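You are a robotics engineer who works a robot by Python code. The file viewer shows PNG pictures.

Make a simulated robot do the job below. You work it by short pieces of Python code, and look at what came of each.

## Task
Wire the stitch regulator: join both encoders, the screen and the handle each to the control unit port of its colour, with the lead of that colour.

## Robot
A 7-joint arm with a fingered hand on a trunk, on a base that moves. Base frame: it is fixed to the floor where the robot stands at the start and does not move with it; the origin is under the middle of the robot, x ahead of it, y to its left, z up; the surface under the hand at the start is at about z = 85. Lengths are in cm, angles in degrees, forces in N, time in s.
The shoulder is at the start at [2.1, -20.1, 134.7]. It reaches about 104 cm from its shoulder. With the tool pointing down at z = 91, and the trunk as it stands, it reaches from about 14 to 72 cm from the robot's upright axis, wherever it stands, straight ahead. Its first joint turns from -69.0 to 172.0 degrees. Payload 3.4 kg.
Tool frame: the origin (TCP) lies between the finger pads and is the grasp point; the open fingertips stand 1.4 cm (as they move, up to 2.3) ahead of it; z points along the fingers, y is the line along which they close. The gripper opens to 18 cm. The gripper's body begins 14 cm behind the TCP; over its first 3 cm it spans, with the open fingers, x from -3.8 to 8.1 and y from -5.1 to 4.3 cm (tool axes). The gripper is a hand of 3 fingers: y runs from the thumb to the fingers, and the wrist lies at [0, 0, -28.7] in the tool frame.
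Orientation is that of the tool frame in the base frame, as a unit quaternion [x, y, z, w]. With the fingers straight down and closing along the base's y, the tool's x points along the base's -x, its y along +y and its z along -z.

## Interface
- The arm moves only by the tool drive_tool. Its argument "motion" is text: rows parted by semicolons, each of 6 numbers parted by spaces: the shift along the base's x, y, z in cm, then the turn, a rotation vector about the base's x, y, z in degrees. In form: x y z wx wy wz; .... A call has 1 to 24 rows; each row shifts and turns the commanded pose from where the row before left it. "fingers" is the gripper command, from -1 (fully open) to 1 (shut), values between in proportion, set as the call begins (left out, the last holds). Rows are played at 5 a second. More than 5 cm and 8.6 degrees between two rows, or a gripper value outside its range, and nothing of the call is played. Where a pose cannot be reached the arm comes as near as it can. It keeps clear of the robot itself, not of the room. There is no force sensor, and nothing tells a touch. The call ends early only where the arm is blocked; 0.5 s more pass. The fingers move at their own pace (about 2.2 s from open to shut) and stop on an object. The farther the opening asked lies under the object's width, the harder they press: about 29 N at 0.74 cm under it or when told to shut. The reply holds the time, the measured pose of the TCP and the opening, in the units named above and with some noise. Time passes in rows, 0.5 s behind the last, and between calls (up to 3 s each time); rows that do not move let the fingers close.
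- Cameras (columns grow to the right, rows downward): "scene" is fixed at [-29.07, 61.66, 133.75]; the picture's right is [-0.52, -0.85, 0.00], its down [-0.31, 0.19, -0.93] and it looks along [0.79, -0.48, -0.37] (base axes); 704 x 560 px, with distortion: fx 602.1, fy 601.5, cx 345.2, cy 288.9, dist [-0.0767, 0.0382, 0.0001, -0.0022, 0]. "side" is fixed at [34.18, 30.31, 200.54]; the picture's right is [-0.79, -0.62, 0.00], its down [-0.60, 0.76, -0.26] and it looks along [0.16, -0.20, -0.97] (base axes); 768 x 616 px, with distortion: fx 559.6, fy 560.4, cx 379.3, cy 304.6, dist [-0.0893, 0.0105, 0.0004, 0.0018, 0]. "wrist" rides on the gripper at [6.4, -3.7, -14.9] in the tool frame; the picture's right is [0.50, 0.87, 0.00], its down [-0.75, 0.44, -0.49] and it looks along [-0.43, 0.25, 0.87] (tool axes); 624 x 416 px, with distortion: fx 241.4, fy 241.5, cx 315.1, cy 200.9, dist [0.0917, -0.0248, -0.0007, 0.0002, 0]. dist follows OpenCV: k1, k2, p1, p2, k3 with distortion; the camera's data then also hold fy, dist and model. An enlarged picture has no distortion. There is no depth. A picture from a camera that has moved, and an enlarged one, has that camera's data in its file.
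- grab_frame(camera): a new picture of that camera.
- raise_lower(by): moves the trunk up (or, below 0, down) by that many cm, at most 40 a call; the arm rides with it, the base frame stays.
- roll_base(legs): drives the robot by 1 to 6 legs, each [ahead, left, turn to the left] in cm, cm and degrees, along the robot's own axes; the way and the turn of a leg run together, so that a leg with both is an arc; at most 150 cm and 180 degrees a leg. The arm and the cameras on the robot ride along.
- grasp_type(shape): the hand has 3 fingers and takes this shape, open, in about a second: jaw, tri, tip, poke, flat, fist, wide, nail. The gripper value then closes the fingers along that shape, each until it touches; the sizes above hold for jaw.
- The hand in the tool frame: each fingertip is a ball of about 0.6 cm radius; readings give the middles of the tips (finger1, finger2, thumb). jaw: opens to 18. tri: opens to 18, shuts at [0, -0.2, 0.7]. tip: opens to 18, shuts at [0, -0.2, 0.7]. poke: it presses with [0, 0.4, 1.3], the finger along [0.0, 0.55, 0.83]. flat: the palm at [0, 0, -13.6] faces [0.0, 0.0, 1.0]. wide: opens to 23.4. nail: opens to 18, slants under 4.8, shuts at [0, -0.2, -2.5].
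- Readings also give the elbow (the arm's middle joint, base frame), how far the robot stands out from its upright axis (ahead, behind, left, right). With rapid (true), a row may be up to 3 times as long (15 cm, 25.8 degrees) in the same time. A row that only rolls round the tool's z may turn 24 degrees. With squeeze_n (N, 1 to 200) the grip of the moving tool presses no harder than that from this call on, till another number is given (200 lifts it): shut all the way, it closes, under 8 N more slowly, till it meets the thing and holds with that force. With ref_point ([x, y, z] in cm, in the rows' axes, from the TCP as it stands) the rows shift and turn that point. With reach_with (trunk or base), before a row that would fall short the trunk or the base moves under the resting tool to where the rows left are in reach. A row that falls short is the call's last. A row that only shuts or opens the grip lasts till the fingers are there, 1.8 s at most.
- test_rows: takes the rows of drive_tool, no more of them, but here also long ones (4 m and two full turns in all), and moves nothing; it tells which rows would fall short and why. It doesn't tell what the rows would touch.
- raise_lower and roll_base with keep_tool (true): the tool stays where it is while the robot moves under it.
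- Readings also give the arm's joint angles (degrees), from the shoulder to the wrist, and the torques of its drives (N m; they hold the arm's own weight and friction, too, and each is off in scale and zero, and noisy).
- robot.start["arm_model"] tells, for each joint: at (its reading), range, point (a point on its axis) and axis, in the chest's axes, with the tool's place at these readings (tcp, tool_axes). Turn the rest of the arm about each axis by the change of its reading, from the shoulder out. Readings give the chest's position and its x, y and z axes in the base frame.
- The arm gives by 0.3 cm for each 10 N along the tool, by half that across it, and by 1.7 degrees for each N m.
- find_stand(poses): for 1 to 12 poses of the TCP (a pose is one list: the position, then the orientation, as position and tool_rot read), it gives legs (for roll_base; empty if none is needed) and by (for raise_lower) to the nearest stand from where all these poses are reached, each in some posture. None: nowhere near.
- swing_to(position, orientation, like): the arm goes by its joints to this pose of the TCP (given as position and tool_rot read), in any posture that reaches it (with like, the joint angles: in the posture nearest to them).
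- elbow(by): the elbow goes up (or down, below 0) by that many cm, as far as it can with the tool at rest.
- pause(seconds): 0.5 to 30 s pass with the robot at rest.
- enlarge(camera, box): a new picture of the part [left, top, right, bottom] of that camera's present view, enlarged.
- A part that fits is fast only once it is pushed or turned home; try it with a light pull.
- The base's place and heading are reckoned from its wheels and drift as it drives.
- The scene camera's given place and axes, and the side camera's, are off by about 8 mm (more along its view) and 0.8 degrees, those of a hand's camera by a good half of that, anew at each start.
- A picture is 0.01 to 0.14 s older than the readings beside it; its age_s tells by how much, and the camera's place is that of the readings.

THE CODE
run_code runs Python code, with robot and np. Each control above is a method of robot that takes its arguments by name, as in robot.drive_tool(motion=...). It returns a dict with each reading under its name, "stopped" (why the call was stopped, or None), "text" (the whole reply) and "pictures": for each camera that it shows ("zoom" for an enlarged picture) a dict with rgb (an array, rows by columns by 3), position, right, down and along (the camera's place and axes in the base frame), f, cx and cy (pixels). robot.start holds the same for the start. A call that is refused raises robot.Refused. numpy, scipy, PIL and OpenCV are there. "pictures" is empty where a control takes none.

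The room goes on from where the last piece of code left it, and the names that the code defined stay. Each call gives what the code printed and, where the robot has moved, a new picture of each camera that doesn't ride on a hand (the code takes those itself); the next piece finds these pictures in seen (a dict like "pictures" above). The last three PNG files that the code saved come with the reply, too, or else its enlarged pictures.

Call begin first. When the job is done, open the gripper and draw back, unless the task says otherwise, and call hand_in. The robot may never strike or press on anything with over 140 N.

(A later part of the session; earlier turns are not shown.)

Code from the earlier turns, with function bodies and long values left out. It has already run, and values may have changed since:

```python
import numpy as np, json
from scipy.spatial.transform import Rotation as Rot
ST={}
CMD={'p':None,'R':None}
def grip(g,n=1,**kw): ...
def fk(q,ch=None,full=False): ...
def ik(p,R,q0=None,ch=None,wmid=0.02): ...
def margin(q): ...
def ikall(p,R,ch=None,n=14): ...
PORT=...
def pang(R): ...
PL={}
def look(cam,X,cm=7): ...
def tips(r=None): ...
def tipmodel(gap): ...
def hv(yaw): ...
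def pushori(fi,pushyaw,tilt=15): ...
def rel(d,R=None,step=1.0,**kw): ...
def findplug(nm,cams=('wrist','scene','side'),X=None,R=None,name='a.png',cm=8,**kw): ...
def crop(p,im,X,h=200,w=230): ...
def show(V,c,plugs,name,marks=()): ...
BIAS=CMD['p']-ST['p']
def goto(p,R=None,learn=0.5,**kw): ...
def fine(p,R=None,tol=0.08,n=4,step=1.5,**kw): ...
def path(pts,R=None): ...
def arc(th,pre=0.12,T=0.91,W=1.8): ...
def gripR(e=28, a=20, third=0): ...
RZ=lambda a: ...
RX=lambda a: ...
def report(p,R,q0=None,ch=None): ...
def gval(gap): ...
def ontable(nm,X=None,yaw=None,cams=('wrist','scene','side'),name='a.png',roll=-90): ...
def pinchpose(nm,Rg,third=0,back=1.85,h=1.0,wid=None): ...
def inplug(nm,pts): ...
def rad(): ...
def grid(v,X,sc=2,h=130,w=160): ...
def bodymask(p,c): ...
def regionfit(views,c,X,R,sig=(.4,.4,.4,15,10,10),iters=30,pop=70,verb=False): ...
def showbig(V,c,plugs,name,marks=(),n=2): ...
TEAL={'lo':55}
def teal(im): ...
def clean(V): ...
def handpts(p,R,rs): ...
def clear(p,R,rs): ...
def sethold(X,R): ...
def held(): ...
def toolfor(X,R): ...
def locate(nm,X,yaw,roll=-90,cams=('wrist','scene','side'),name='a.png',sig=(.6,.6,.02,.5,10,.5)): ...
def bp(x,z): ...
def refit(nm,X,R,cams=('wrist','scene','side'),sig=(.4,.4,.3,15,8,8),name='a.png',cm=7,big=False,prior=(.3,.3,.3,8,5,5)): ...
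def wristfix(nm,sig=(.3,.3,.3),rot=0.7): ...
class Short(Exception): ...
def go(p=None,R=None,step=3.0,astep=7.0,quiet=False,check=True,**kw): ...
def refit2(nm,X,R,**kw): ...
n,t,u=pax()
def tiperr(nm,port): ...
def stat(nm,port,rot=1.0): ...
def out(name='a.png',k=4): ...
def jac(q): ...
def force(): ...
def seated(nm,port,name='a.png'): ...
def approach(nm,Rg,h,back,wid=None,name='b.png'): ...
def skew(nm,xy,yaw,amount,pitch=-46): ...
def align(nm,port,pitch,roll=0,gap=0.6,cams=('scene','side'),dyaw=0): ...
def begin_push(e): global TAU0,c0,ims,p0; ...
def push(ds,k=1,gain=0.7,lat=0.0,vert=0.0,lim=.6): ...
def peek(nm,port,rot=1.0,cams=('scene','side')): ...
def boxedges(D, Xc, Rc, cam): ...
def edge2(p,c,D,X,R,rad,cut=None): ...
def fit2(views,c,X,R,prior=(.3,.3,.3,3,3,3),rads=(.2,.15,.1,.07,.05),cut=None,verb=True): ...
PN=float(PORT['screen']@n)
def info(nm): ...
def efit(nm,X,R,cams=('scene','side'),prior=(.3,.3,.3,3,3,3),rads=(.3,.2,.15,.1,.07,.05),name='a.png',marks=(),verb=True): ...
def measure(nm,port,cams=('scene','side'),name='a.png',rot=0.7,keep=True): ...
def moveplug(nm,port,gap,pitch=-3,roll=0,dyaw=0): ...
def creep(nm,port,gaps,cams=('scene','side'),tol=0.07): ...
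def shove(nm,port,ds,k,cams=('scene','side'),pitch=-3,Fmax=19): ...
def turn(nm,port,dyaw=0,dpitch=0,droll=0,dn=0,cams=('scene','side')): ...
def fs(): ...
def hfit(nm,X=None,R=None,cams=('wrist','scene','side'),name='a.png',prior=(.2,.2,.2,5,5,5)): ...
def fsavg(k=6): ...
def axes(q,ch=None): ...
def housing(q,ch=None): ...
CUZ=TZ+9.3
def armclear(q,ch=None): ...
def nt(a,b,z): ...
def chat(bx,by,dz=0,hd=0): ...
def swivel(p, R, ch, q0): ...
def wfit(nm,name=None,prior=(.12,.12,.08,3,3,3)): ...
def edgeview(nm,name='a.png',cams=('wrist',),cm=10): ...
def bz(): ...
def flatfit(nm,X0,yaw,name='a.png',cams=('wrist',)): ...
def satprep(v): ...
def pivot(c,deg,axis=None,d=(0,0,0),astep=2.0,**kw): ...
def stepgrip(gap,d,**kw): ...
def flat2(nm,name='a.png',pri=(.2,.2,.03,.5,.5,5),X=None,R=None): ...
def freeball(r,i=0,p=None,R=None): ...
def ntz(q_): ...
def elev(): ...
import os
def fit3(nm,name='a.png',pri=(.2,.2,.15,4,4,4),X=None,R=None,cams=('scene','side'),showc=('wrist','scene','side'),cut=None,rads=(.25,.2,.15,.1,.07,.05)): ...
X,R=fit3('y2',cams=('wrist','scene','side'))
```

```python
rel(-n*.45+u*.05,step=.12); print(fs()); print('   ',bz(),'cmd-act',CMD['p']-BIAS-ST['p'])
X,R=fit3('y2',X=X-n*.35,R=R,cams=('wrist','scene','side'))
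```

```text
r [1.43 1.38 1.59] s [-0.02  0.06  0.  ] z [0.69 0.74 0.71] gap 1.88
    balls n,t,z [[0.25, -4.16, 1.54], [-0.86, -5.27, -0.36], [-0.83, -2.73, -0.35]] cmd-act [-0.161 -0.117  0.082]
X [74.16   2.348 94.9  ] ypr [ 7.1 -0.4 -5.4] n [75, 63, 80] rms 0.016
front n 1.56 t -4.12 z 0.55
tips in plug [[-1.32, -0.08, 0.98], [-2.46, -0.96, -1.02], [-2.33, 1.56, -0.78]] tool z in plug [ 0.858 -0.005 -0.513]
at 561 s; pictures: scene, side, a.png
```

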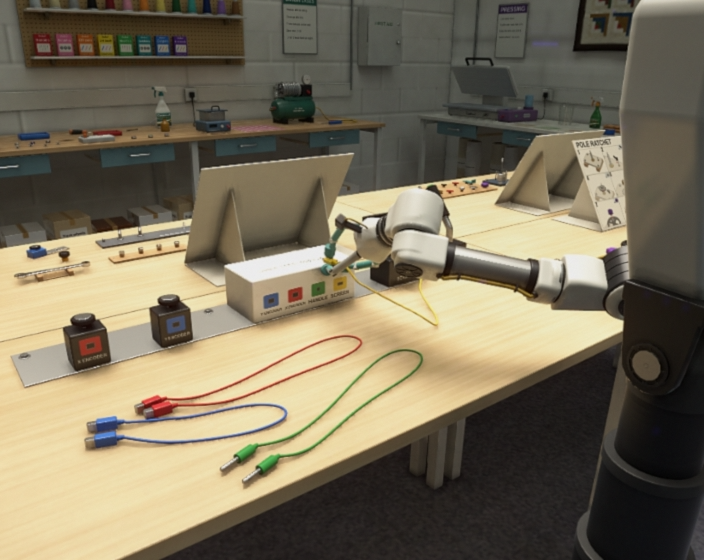

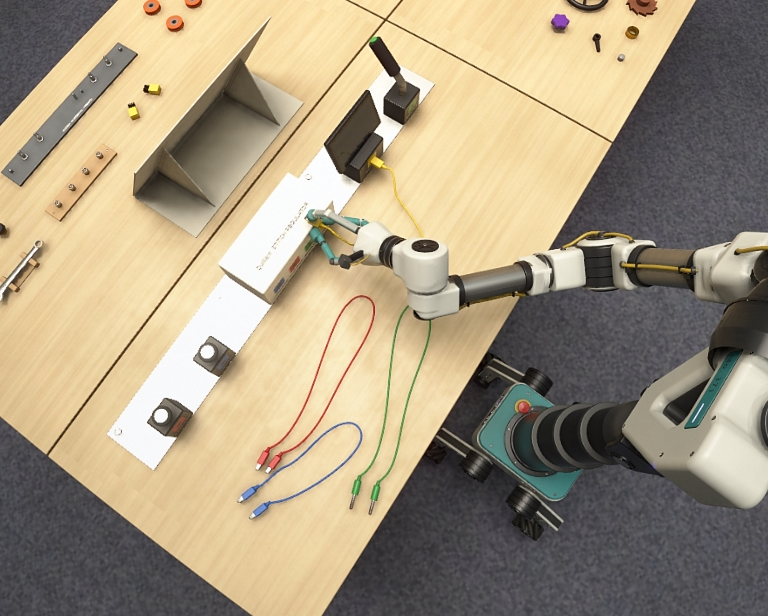

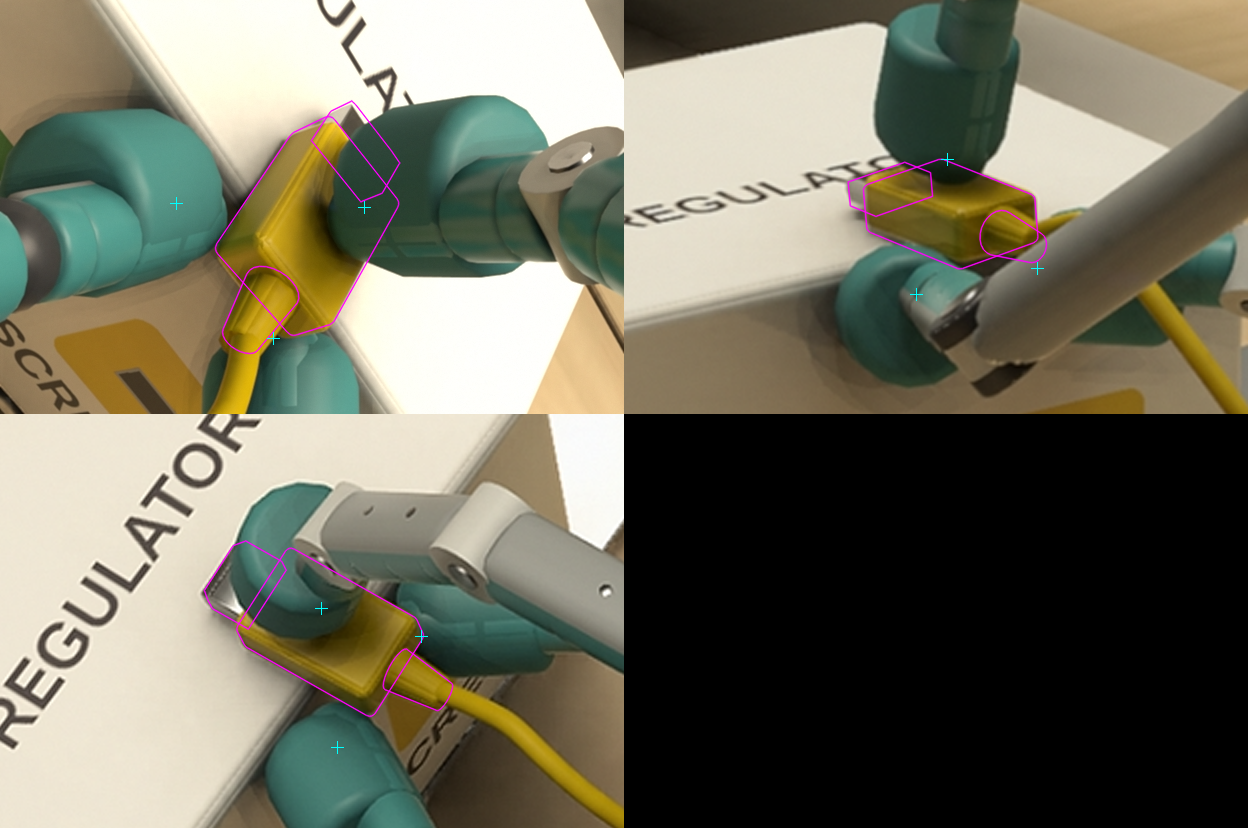

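```python
rel(u*.1,step=.12)
grip(1.0,6,squeeze_n=10); print(fs()); print('   ',bz(),'cmd-act',CMD['p']-BIAS-ST['p'])
X,R=fit3('y2',cams=('wrist','scene','side'),name='a.png',pri=(.2,.2,.2,6,6,6)); sethold(X,R)
```

```text
gap 1.73 tips [[1.29, 0.62, 0.72], [-0.57, 0.03, 0.41], [0.0, -0.83, 0.42]] pos [71.52, 2.22, 95.24]
r [1.43 0.51 0.83] s [-0.11  0.26  0.  ] z [0.72 0.41 0.42] gap 1.73
    balls n,t,z [[0.28, -3.97, 1.74], [-0.98, -4.33, 0.26], [-0.91, -3.3, 0.33]] cmd-act [-0.151 -0.207 -0.038]
X [73.917  2.5   94.979] ypr [  1.1 -15.5  -2.3] n [48, 42, 50] rms 0.019
front n 1.33 t -3.95 z 0.63
tips in plug [[-1.31, -0.13, 0.79], [-2.11, -0.49, -0.98], [-2.12, 0.53, -0.88]] tool z in plug [ 0.962  0.049 -0.267]
at 563 s; pictures: scene, side, a.png
```

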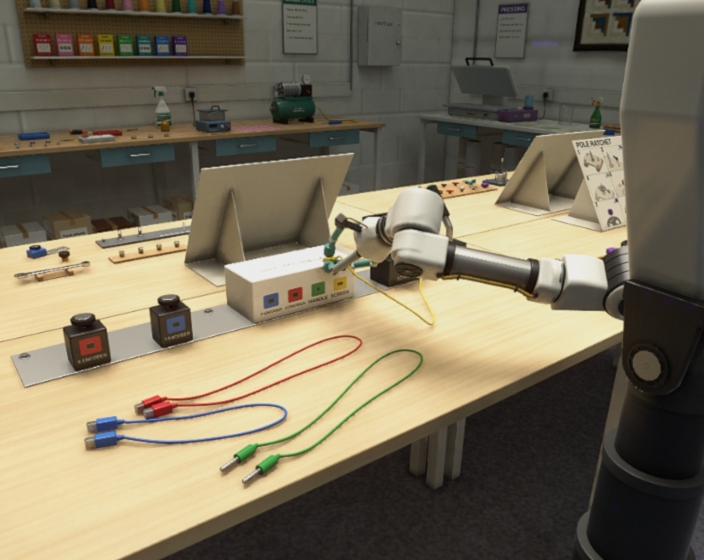

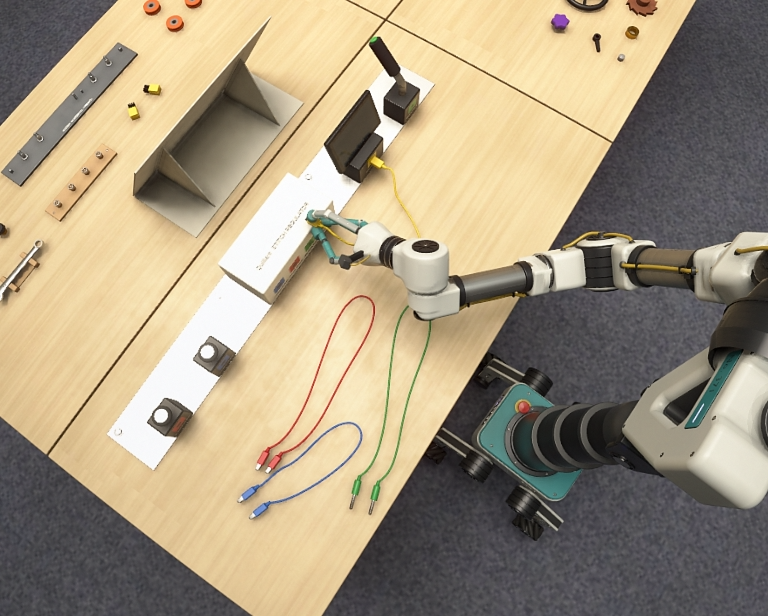

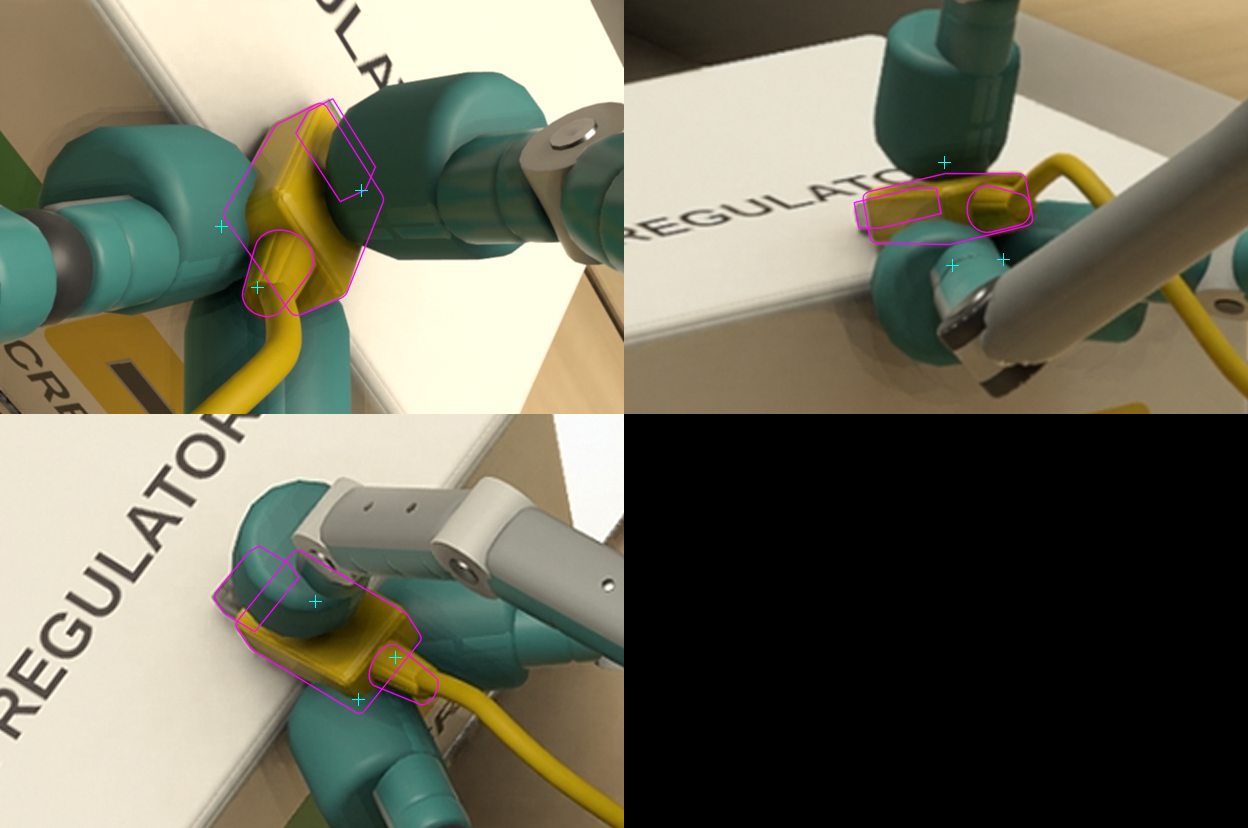

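```python
rel(u*.6-n*.1,step=.12); print(fs()); print('   ',bz(),'cmd-act',CMD['p']-BIAS-ST['p'])
Xh,Rh=held()
X,R=refit('y2',Xh,Rh,cams=('wrist','scene','side'),sig=(.25,.25,.3,4,10,4),name=None)
X,R=fit3('y2',cams=('wrist','scene','side'),name='a.png',pri=(.2,.2,.2,6,6,6)); sethold(X,R)
```

```text
r [1.46 0.51 0.88] s [-0.09  0.26 -0.02] z [0.61 0.41 0.46] gap 1.71
    balls n,t,z [[-0.07, -4.09, 2.33], [-1.25, -4.43, 0.76], [-1.16, -3.37, 0.77]] cmd-act [ 0.009 -0.085  0.062]
X [72.884  2.354 95.75 ] ypr [ 12.115 -11.509  -2.115] {} n [1, 20, 18] rms 0.035 sd [0.06  0.05  0.027 1.758 2.373 1.27 ]
X [72.94   2.457 95.736] ypr [ 14.3 -10.   -1.8] n [19, 31, 25] rms 0.019
front n 0.36 t -3.91 z 1.39
tips in plug [[-0.61, -0.14, 0.84], [-1.54, -0.23, -0.91], [-1.29, 0.8, -0.83]] tool z in plug [ 0.919 -0.147 -0.367]
at 565 s; pictures: scene, side, a.png
```

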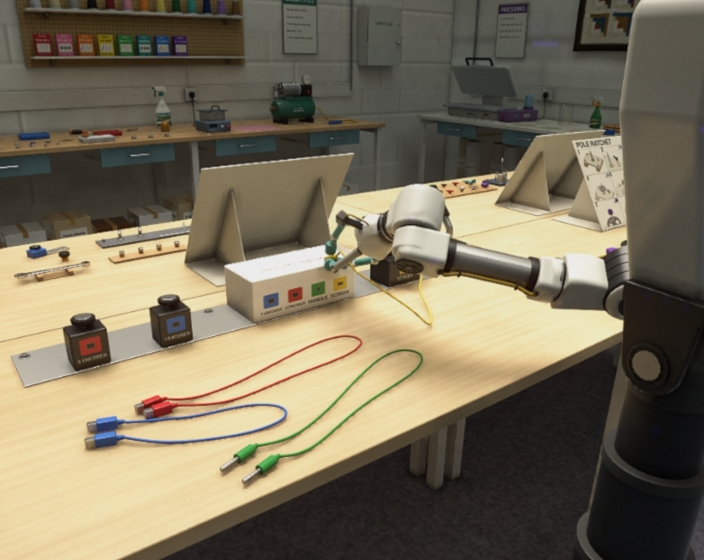

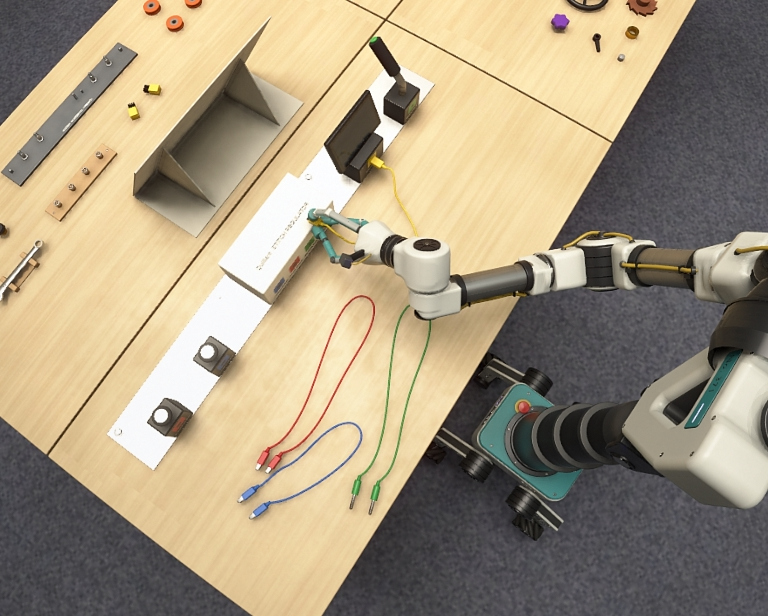

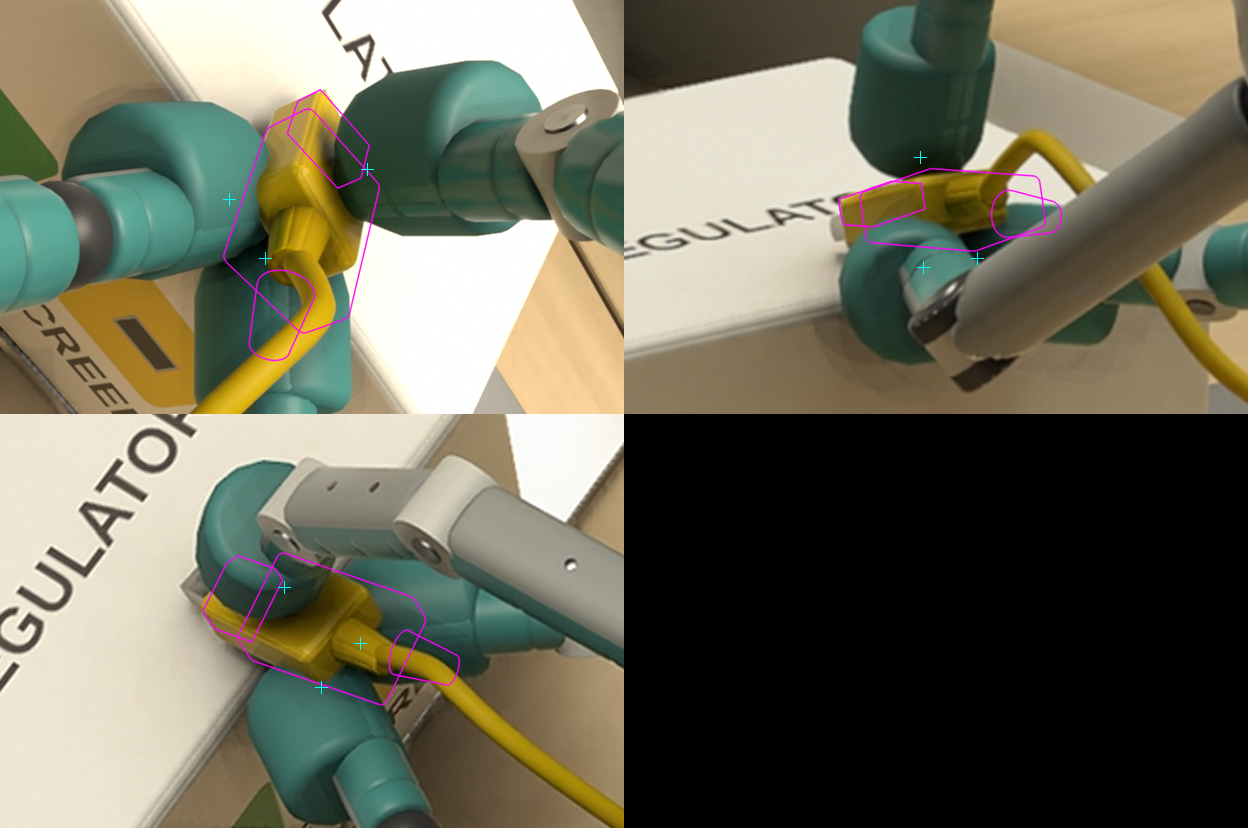

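```python
def multifit(nm,X,R,cams=('wrist','scene','side'),pit=(0,),name='a.png',about=-1.8,pri=(.25,.25,.25,6,6,6),cut=None):
    c=nm[0]; TEAL['lo']=74 if c=='g' else 55
    V=[satprep(look(k,X-R.apply([1.0,0,0]),6)) for k in cams]; ST['V']=V; best=None
    for a in pit:
        R1=R*Rot.from_euler('y',-a,degrees=True); X1=X+R.apply([about,0,0])-R1.apply([about,0,0])
        X1,R1=fit2(V,c,X1,R1,prior=pri,rads=(.25,.2,.15,.1,.07,.05),verb=False,cut=cut); sc=sum(v['_E'][:,8].sum() for v in V if len(v['_E']))
        print(a,ntz(X1),pang(R1).round(1),round(sc))
        if best is None or sc>best[0]: best=(sc,X1,R1)
    X,R=best[1:]; PL[nm]=(X,R); info(nm)
    if name: showbig(V,c,[(X,R)],name,marks=tips())
    return X,R
X,R=multifit('y2',Xh,Rh,pit=(-6,-12,-18)); sethold(X,R)
```

```text
-6 [ 1.03 -4.09  1.03] [  1.3 -18.5  -3.5] 98
-12 [ 1.06 -4.13  0.89] [  0.  -23.3   2.9] 105
-18 [ 0.92 -4.16  0.52] [ -0.3 -33.1   2.5] 61
tips in plug [[-1.6, -0.02, 0.87], [-2.04, -0.56, -0.99], [-2.05, 0.51, -1.04]] tool z in plug [ 0.989  0.046 -0.138]
at 565 s; pictures: a.png
```

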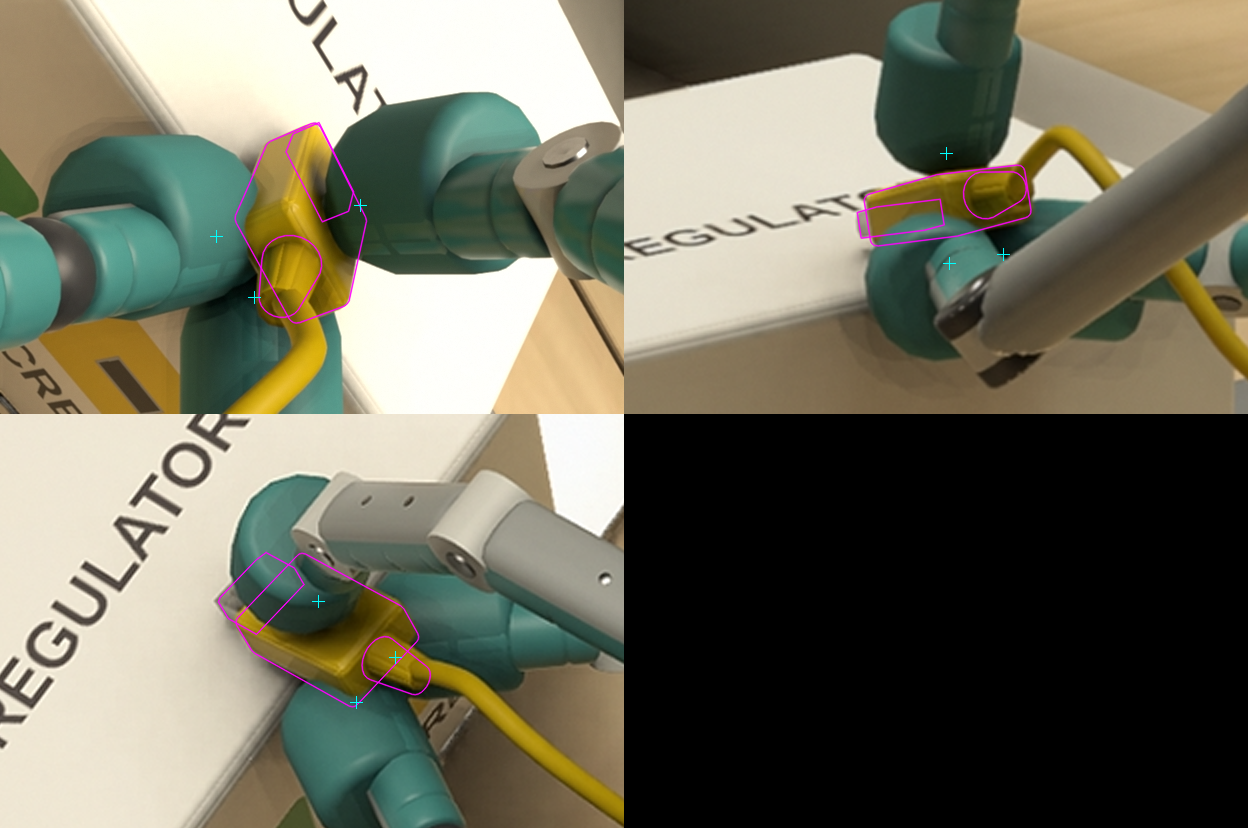

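```python
rel(u*.8,step=.15); print(fs())
X,R=multifit('y2',*held(),pit=(0,-5,-10)); sethold(X,R)
```

```text
r [1.42 0.6  0.93] s [-0.14  0.3   0.01] z [0.61 0.39 0.52] gap 1.76
0 [ 1.12 -4.12  1.48] [ -1.6 -26.1   4.9] 80
-5 [ 1.12 -4.12  1.49] [ -1.5 -25.8   4.9] 82
-10 [ 1.13 -4.13  1.47] [ -1.7 -26.2   4.8] 84
tips in plug [[-1.63, 0.04, 0.89], [-1.98, -0.7, -0.99], [-1.93, 0.49, -1.03]] tool z in plug [ 0.993  0.07  -0.094]
at 566 s; pictures: scene, side, a.png
```

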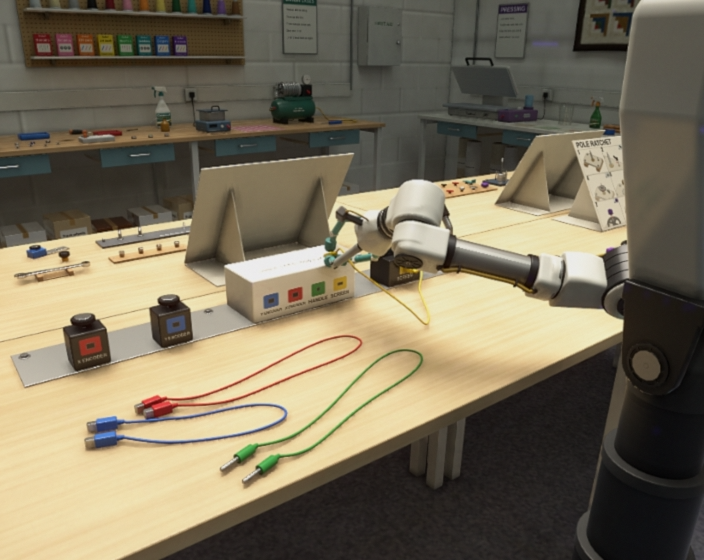

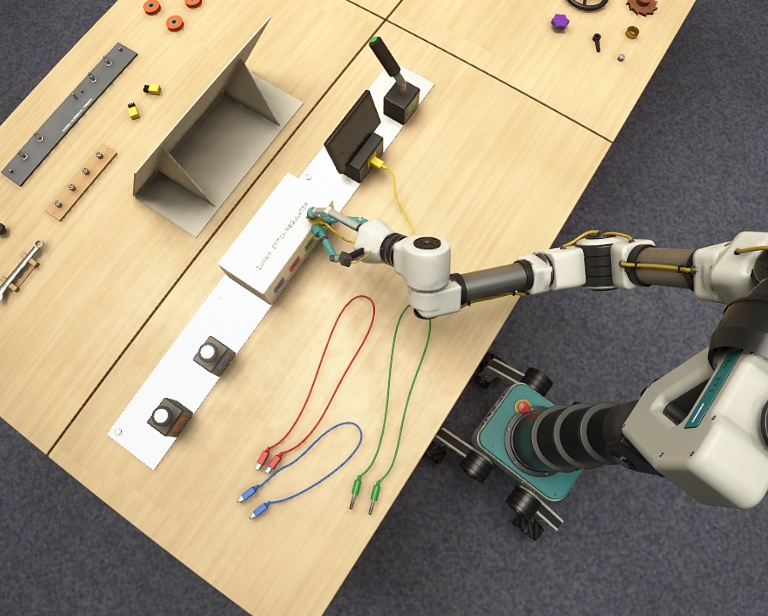

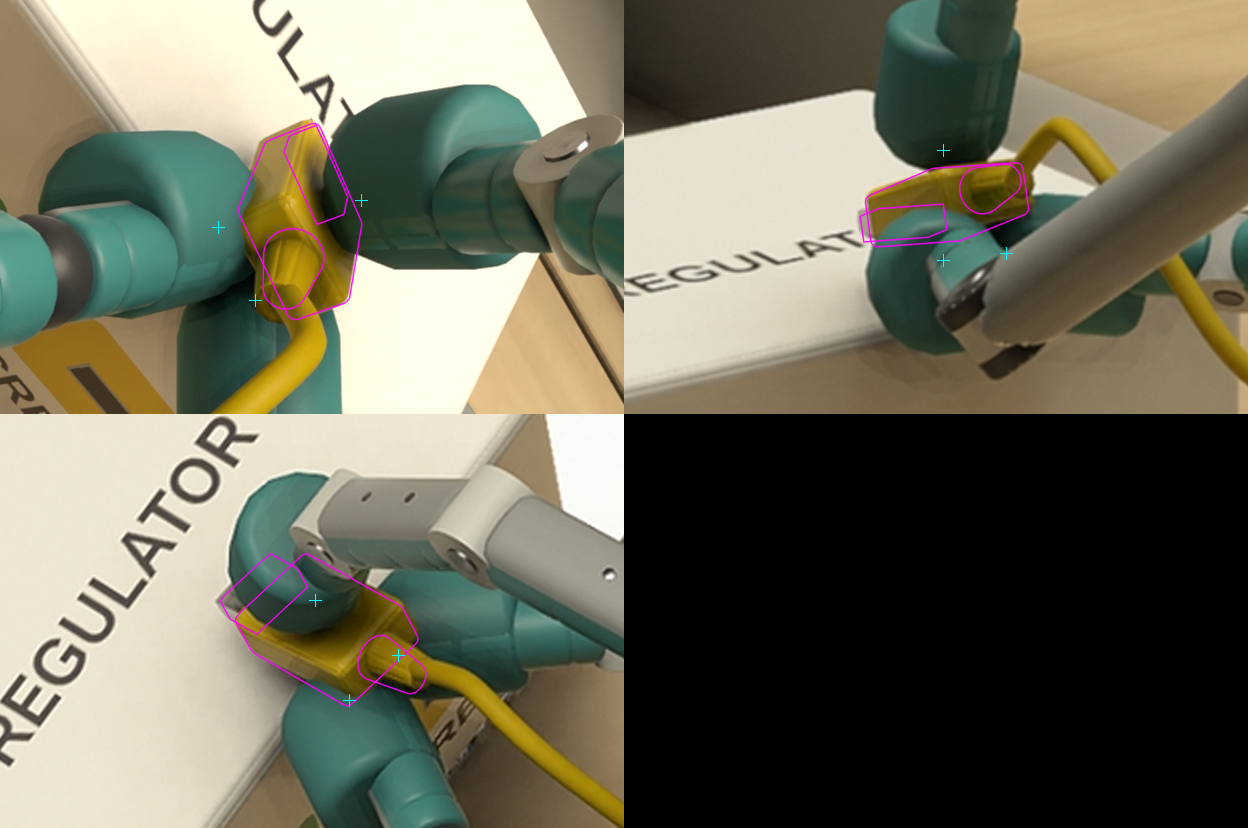

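```python
for sq in (15,20):
    grip(1.0,5,squeeze_n=sq); print(fs())
    X,R=multifit('y2',*held(),pit=(0,-5)); sethold(X,R)
```

```text
gap 1.4 tips [[1.25, 0.58, 0.71], [-0.67, 0.04, 0.39], [0.04, -0.82, 0.52]] pos [71.42, 2.12, 96.44]
r [1.37 0.6  0.82] s [-0.12  0.3   0.04] z [0.71 0.39 0.52] gap 1.40
0 [ 1.11 -4.09  1.3 ] [ -0.1 -31.1   5.9] 77
-5 [ 1.1  -4.09  1.29] [  0.1 -31.2   6.1] 78
tips in plug [[-1.66, 0.05, 0.87], [-1.95, -0.68, -0.99], [-1.88, 0.43, -0.93]] tool z in plug [ 0.999  0.052 -0.005]
gap 1.39 tips [[1.25, 0.58, 0.71], [-0.46, 0.04, 0.39], [-0.01, -0.7, 0.39]] pos [71.42, 2.11, 96.44]
r [1.37 0.42 0.7 ] s [-0.12  0.2  -0.01] z [0.71 0.39 0.39] gap 1.39
0 [ 1.08 -4.12  1.24] [  0.5 -32.2   6.3] 60
-5 [ 1.04 -4.12  1.2 ] [  2.1 -34.1  11.3] 67
tips in plug [[-1.71, 0.19, 0.87], [-1.92, -0.53, -0.78], [-1.94, 0.32, -0.93]] tool z in plug [0.998 0.032 0.048]
at 569 s; pictures: scene, side, a.png
```

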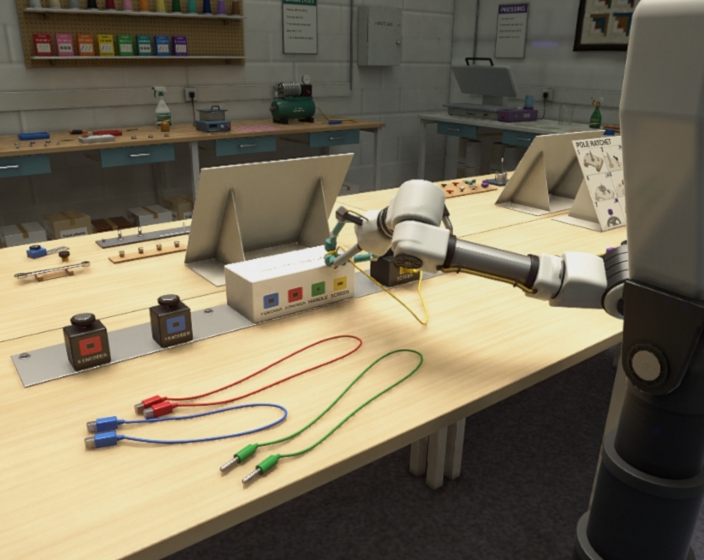

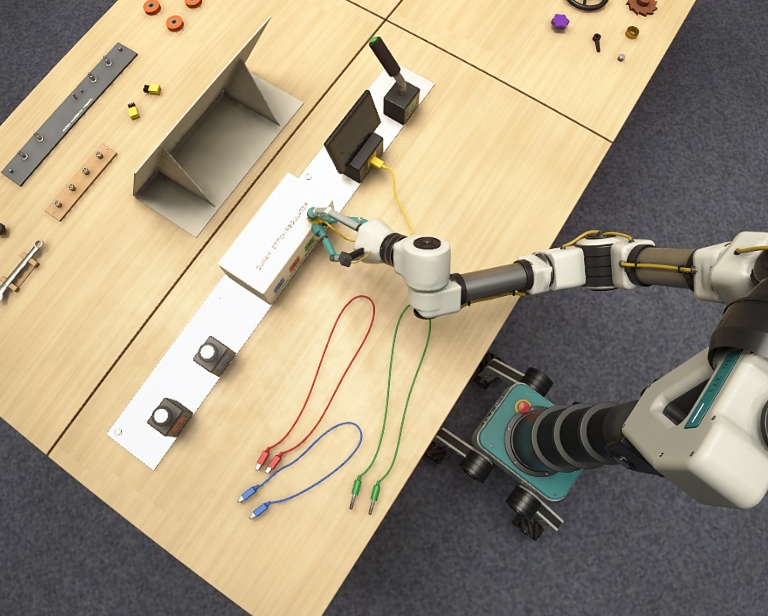

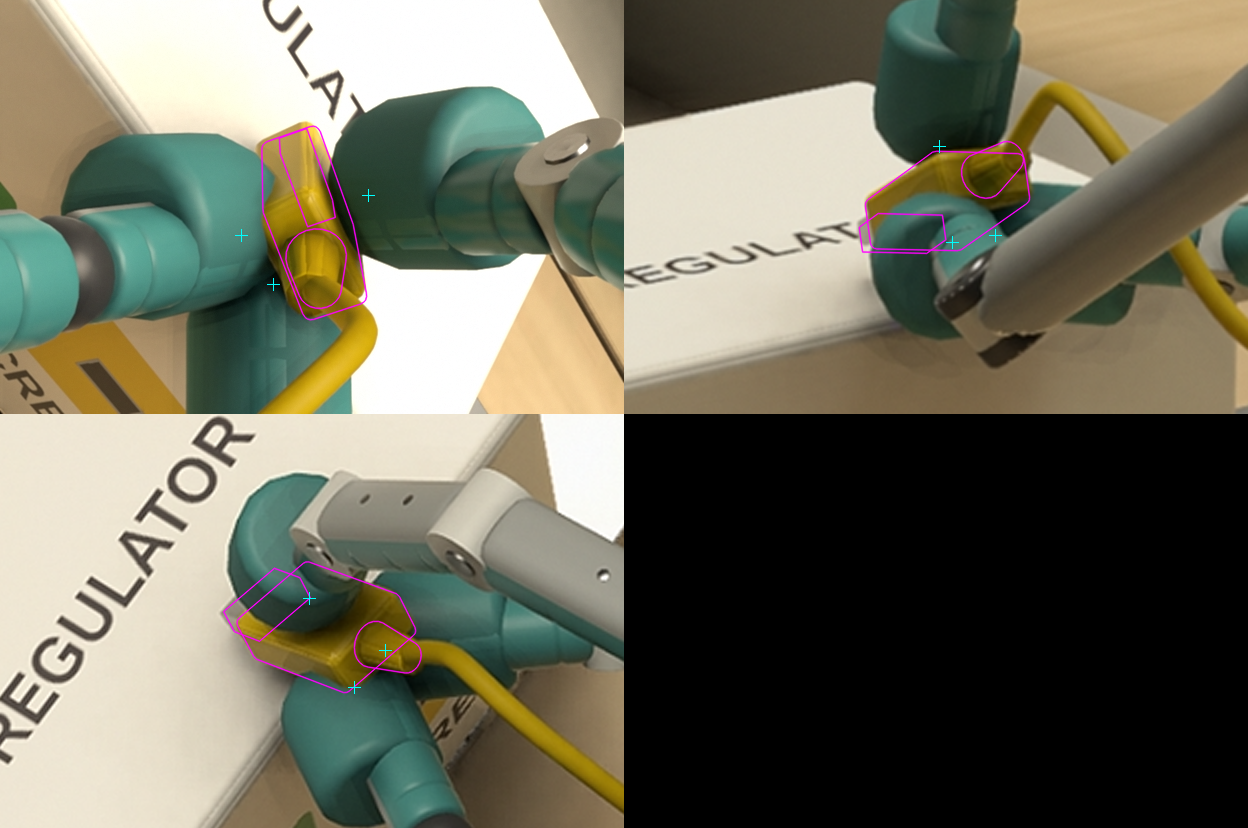

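```python
grip(1.0,5,squeeze_n=14); print(fs())
X,R=multifit('y2',*held(),pit=(0,5),name=None); sethold(X,R)
q=np.array(ST['r']['joint angles']); print(q)
Pf=nt(PN-1,-4,CUZ+4)
for yaw in (25,35,45,55):
    for e in (15,5,-5):
        Rt=RZ(yaw)*gripR(e,0,0); qq,er=ik(Pf,Rt,q); print(yaw,e,qq.round(),round(er,2),'c %.1f'%armclear(qq))
Pi=PORT['cu_yel']-n*3.5; Ri=RZ(5)*gripR(7,0,0)
for qq in ikall(Pi,Ri,n=14): print(' ins  ',qq.round(),margin(qq).round(),'c %.1f'%armclear(qq))
```

```text
gap 1.33 tips [[1.25, 0.58, 0.71], [-0.5, -0.04, 0.53], [0.04, -0.72, 0.5]] pos [71.42, 2.12, 96.44]
r [1.37 0.41 0.72] s [-0.12  0.28  0.04] z [0.71 0.53 0.5 ] gap 1.33
0 [ 1.09 -4.08  1.23] [  2.4 -32.8   8.8] 70
5 [ 1.09 -4.08  1.28] [  1.4 -31.4   5.6] 70
tips in plug [[-1.71, 0.12, 0.87], [-1.83, -0.48, -0.89], [-1.88, 0.39, -0.89]] tool z in plug [0.999 0.022 0.027]
[ 27.6   8.6 -52.5  92.5 -19.8 -65.  117.3]
25 15 [ 17.  14. -40.  95. -11. -28.  93.] 0.0 c 12.3
25 5 [ 11.   6. -31.  88. -19. -11.  90.] 0.0 c 7.5
25 -5 [  8.   1. -25.  88.  19.   0.  46.] 0.0 c 5.5
35 15 [ 21.  21. -42.  97.  13. -24.  77.] 0.0 c 14.4
35 5 [ 16.  17. -38.  92.  13.  -9.  70.] 0.0 c 10.5
35 -5 [ 17.  18. -38.  90.  52.   3.  32.] 0.0 c 5.1
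45 15 [ 28.  29. -48.  96.  41. -20.  58.] 0.0 c 16.1
45 5 [ 29.  30. -54.  91.  41.  -1.  59.] 0.0 c 11.2
45 -5 [ 28.  27. -57.  81.  31.  17.  68.] 0.0 c 5.8
55 15 [ 33.  30. -44.  92.  80. -27.  22.] 0.0 c 14.9
55 5 [ 46.  36. -79.  80.  31.  18.  84.] 0.0 c 8.3
55 -5 [ 37.  29. -69.  69.  19.  32.  89.] 0.0 c 2.8
 ins   [ 17.  16. -45.  93. 129.  41. -44.] 35.0 c 3.2
 ins   [   2.  -10.   -5.   78. -147.   -3. -162.] 10.0 c -1.5
 ins   [ 13.  10. -42.  72. -84. -32. 166.] 6.0 c -2.8
at 570 s; pictures: scene, side, 1378_zoom.png, 1379_zoom.png, 1380_zoom.png
```

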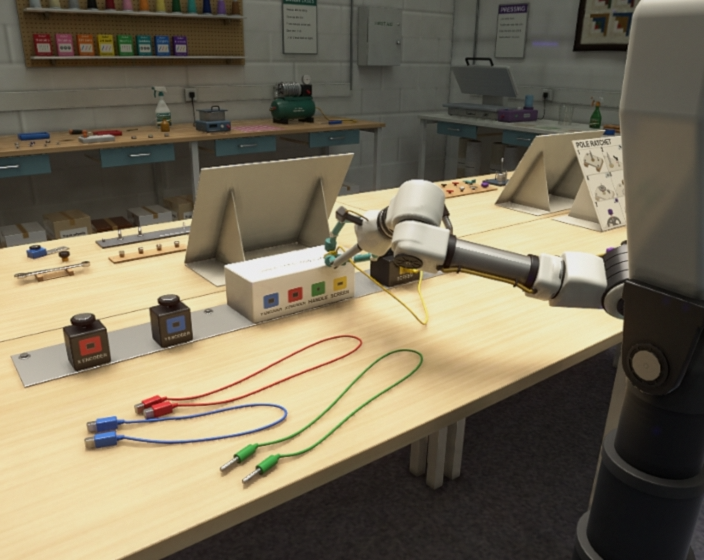

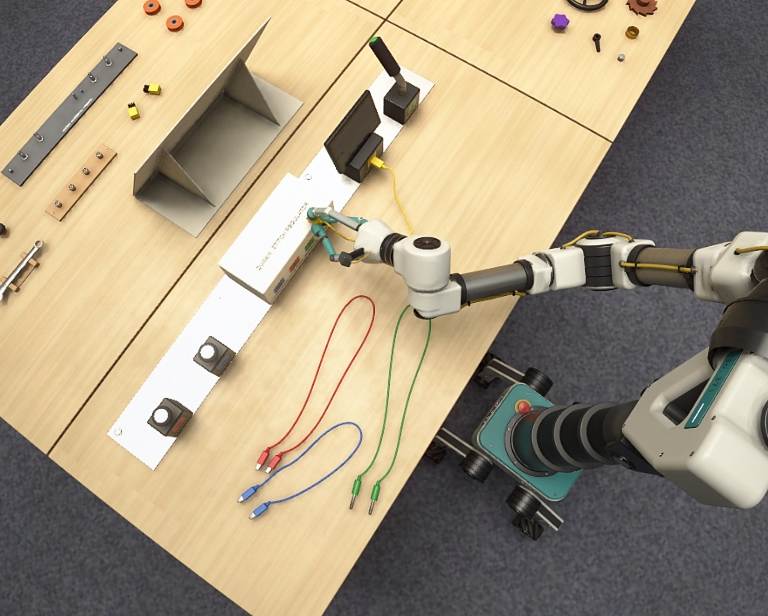

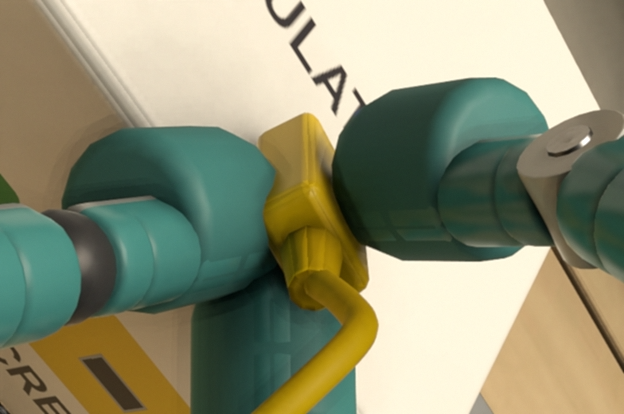

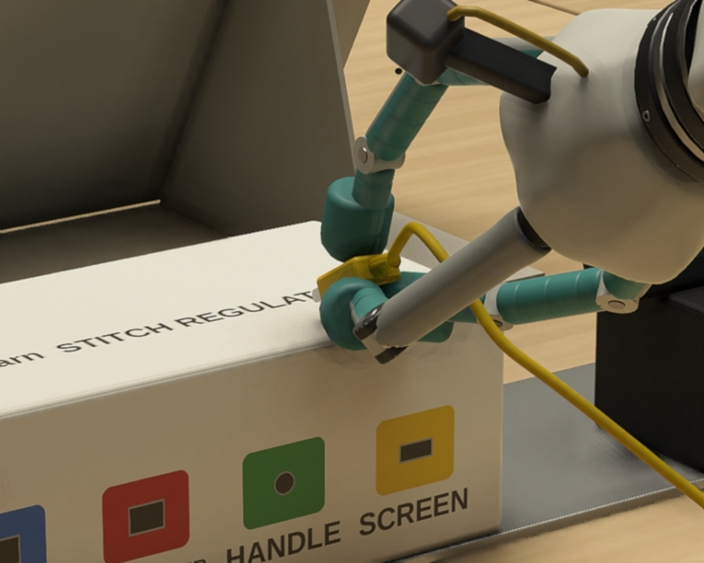

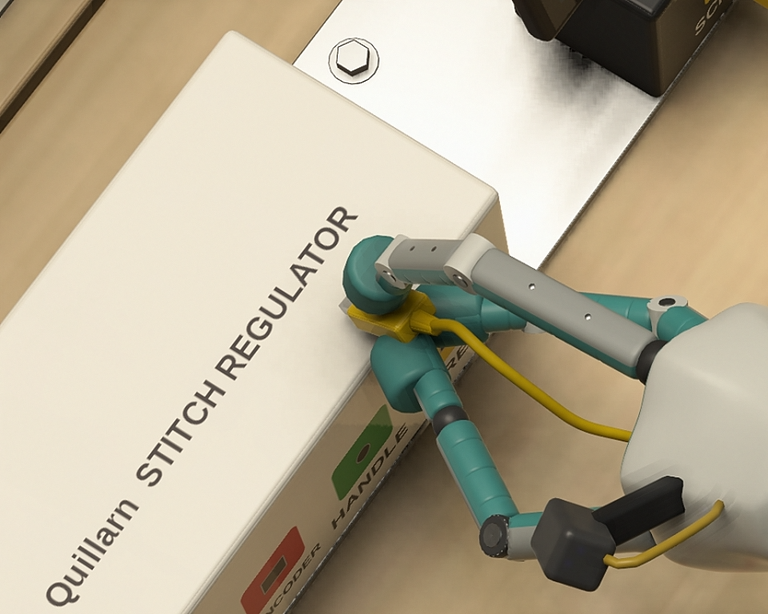

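```python
print(bz())
rel(-u*1.3-n*.15,step=.15); print(fs()); print(bz())
rel(u*1.5+n*.15,step=.2); print(fs())
X,R=multifit('y2',*held(),pit=(0,5,10)); sethold(X,R)
```

```text
balls n,t,z [[0.13, -4.05, 2.9], [-0.97, -4.33, 1.43], [-0.9, -3.47, 1.56]]
r [1.37 0.39 0.72] s [-0.12  0.27  0.04] z [0.71 0.39 0.5 ] gap 1.29
balls n,t,z [[-0.23, -4.0, 2.04], [-1.43, -4.26, 0.65], [-1.26, -3.42, 0.69]]
r [1.37 0.39 0.77] s [-0.12  0.27  0.  ] z [0.71 0.39 0.58] gap 1.27
0 [ 1.07 -4.1   1.67] [  0.3 -30.8   3.7] 78
5 [ 1.07 -4.09  1.69] [  0.5 -30.2   2.7] 81
10 [ 1.06 -4.09  1.7 ] [  0.4 -30.2   2.4] 81
tips in plug [[-1.74, -0.04, 0.77], [-2.07, -0.47, -1.01], [-1.92, 0.4, -1.02]] tool z in plug [ 0.999  0.044 -0.018]
at 574 s; pictures: scene, side, a.png
```

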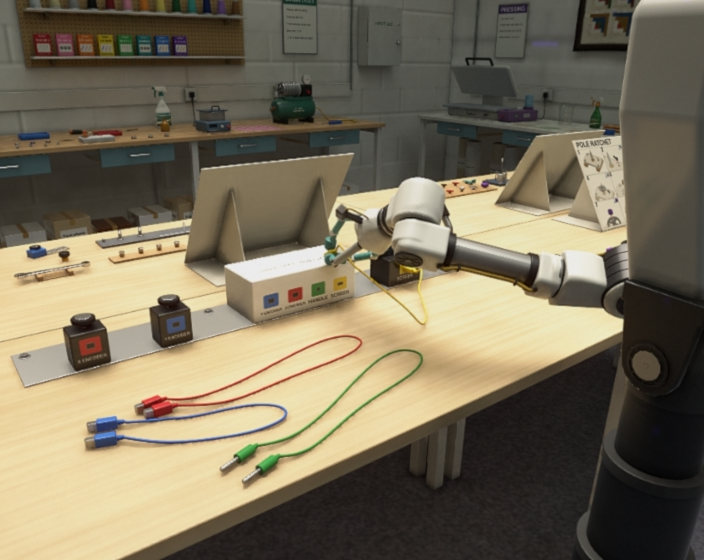

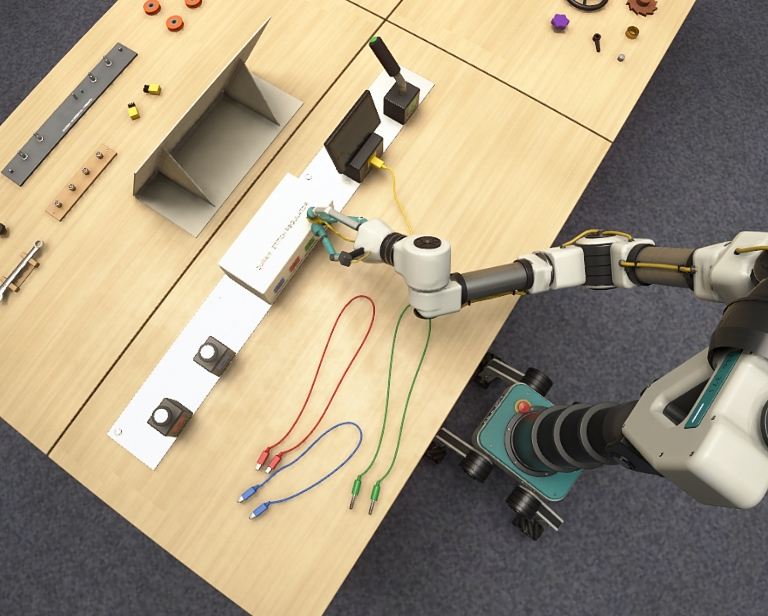

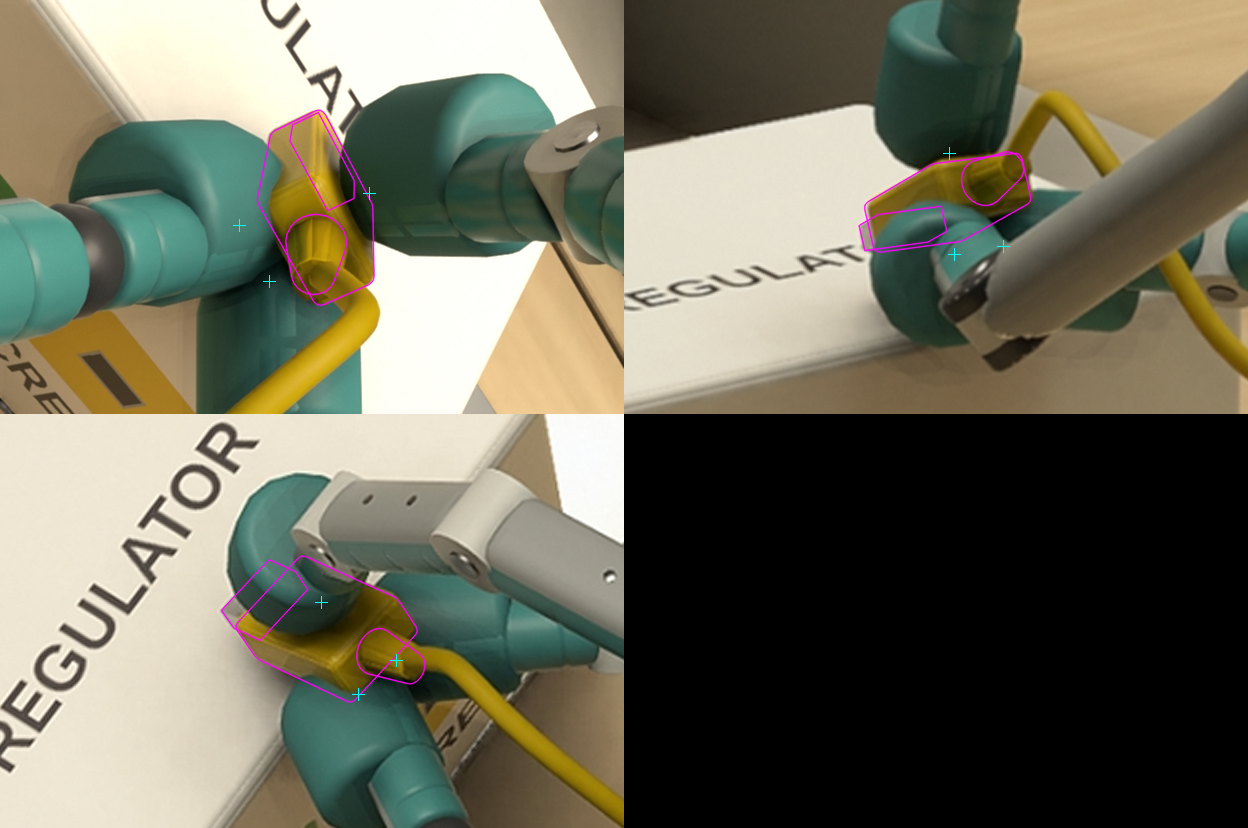

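```python
Pf=nt(PN-3,-4,CUZ+7)
goto(ST['p']+[0,0,3]); goto(Pf,RZ(36)*gripR(4,0,0),step=2,astep=5); q=np.array(ST['r']['joint angles']); print(q,fs(),armclear(q))
def jpath(q0,q1,k=10):
    out_=[]
    for s_ in np.linspace(0,1,k+1):
        qq=q0+(q1-q0)*s_; p_,R_=fk(qq); out_.append((p_,armclear(qq)))
    return out_
for yaw,e in ((30,4),(26,2),(22,2),(30,0),(26,-2)):
    Rt=RZ(yaw)*gripR(e,0,0); q1,er=ik(Pf,Rt,np.r_[q[:4],120,12,q[4]+q[6]-120],wmid=0.002); jp=jpath(q,q1)
    print(yaw,e,q1.round(),round(er,2),'dev',np.round(np.array([p_-Pf for p_,_ in jp]).min(0),1),np.round(np.array([p_-Pf for p_,_ in jp]).max(0),1),'c %.1f'%min(c for _,c in jp))
```

```text
[ 18.2  23.3 -43.8  91.4 -25.6  -5.2 114.6] r [1.37 0.39 0.7 ] s [-0.12  0.27 -0.05] z [0.71 0.39 0.5 ] gap 1.22 8.02832634557197
30 4 [ 36.  36. -57. 103. 157.  23. -48.] 0.0 dev [-0.3 -0.7  0. ] [1.9 1.2 5.1] c 8.0
26 2 [ 28.  32. -49. 103. 154.  24. -53.] 0.0 dev [-0.3 -1.5  0. ] [1.9 0.8 5. ] c 8.0
22 2 [ 25.  28. -46. 104. 152.  28. -56.] 0.0 dev [-0.3 -1.9  0. ] [1.9 1.1 6. ] c 8.0
30 0 [ 33.  35. -56. 102. 143.  22. -37.] 0.0 dev [-0.3 -0.2  0. ] [1.2 1.5 4.7] c 8.0
26 -2 [ 27.  31. -50. 103. 139.  24. -40.] 0.0 dev [-0.4 -0.7  0. ] [1.1 1.3 4.7] c 8.0
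at 578 s; pictures: scene, side
```

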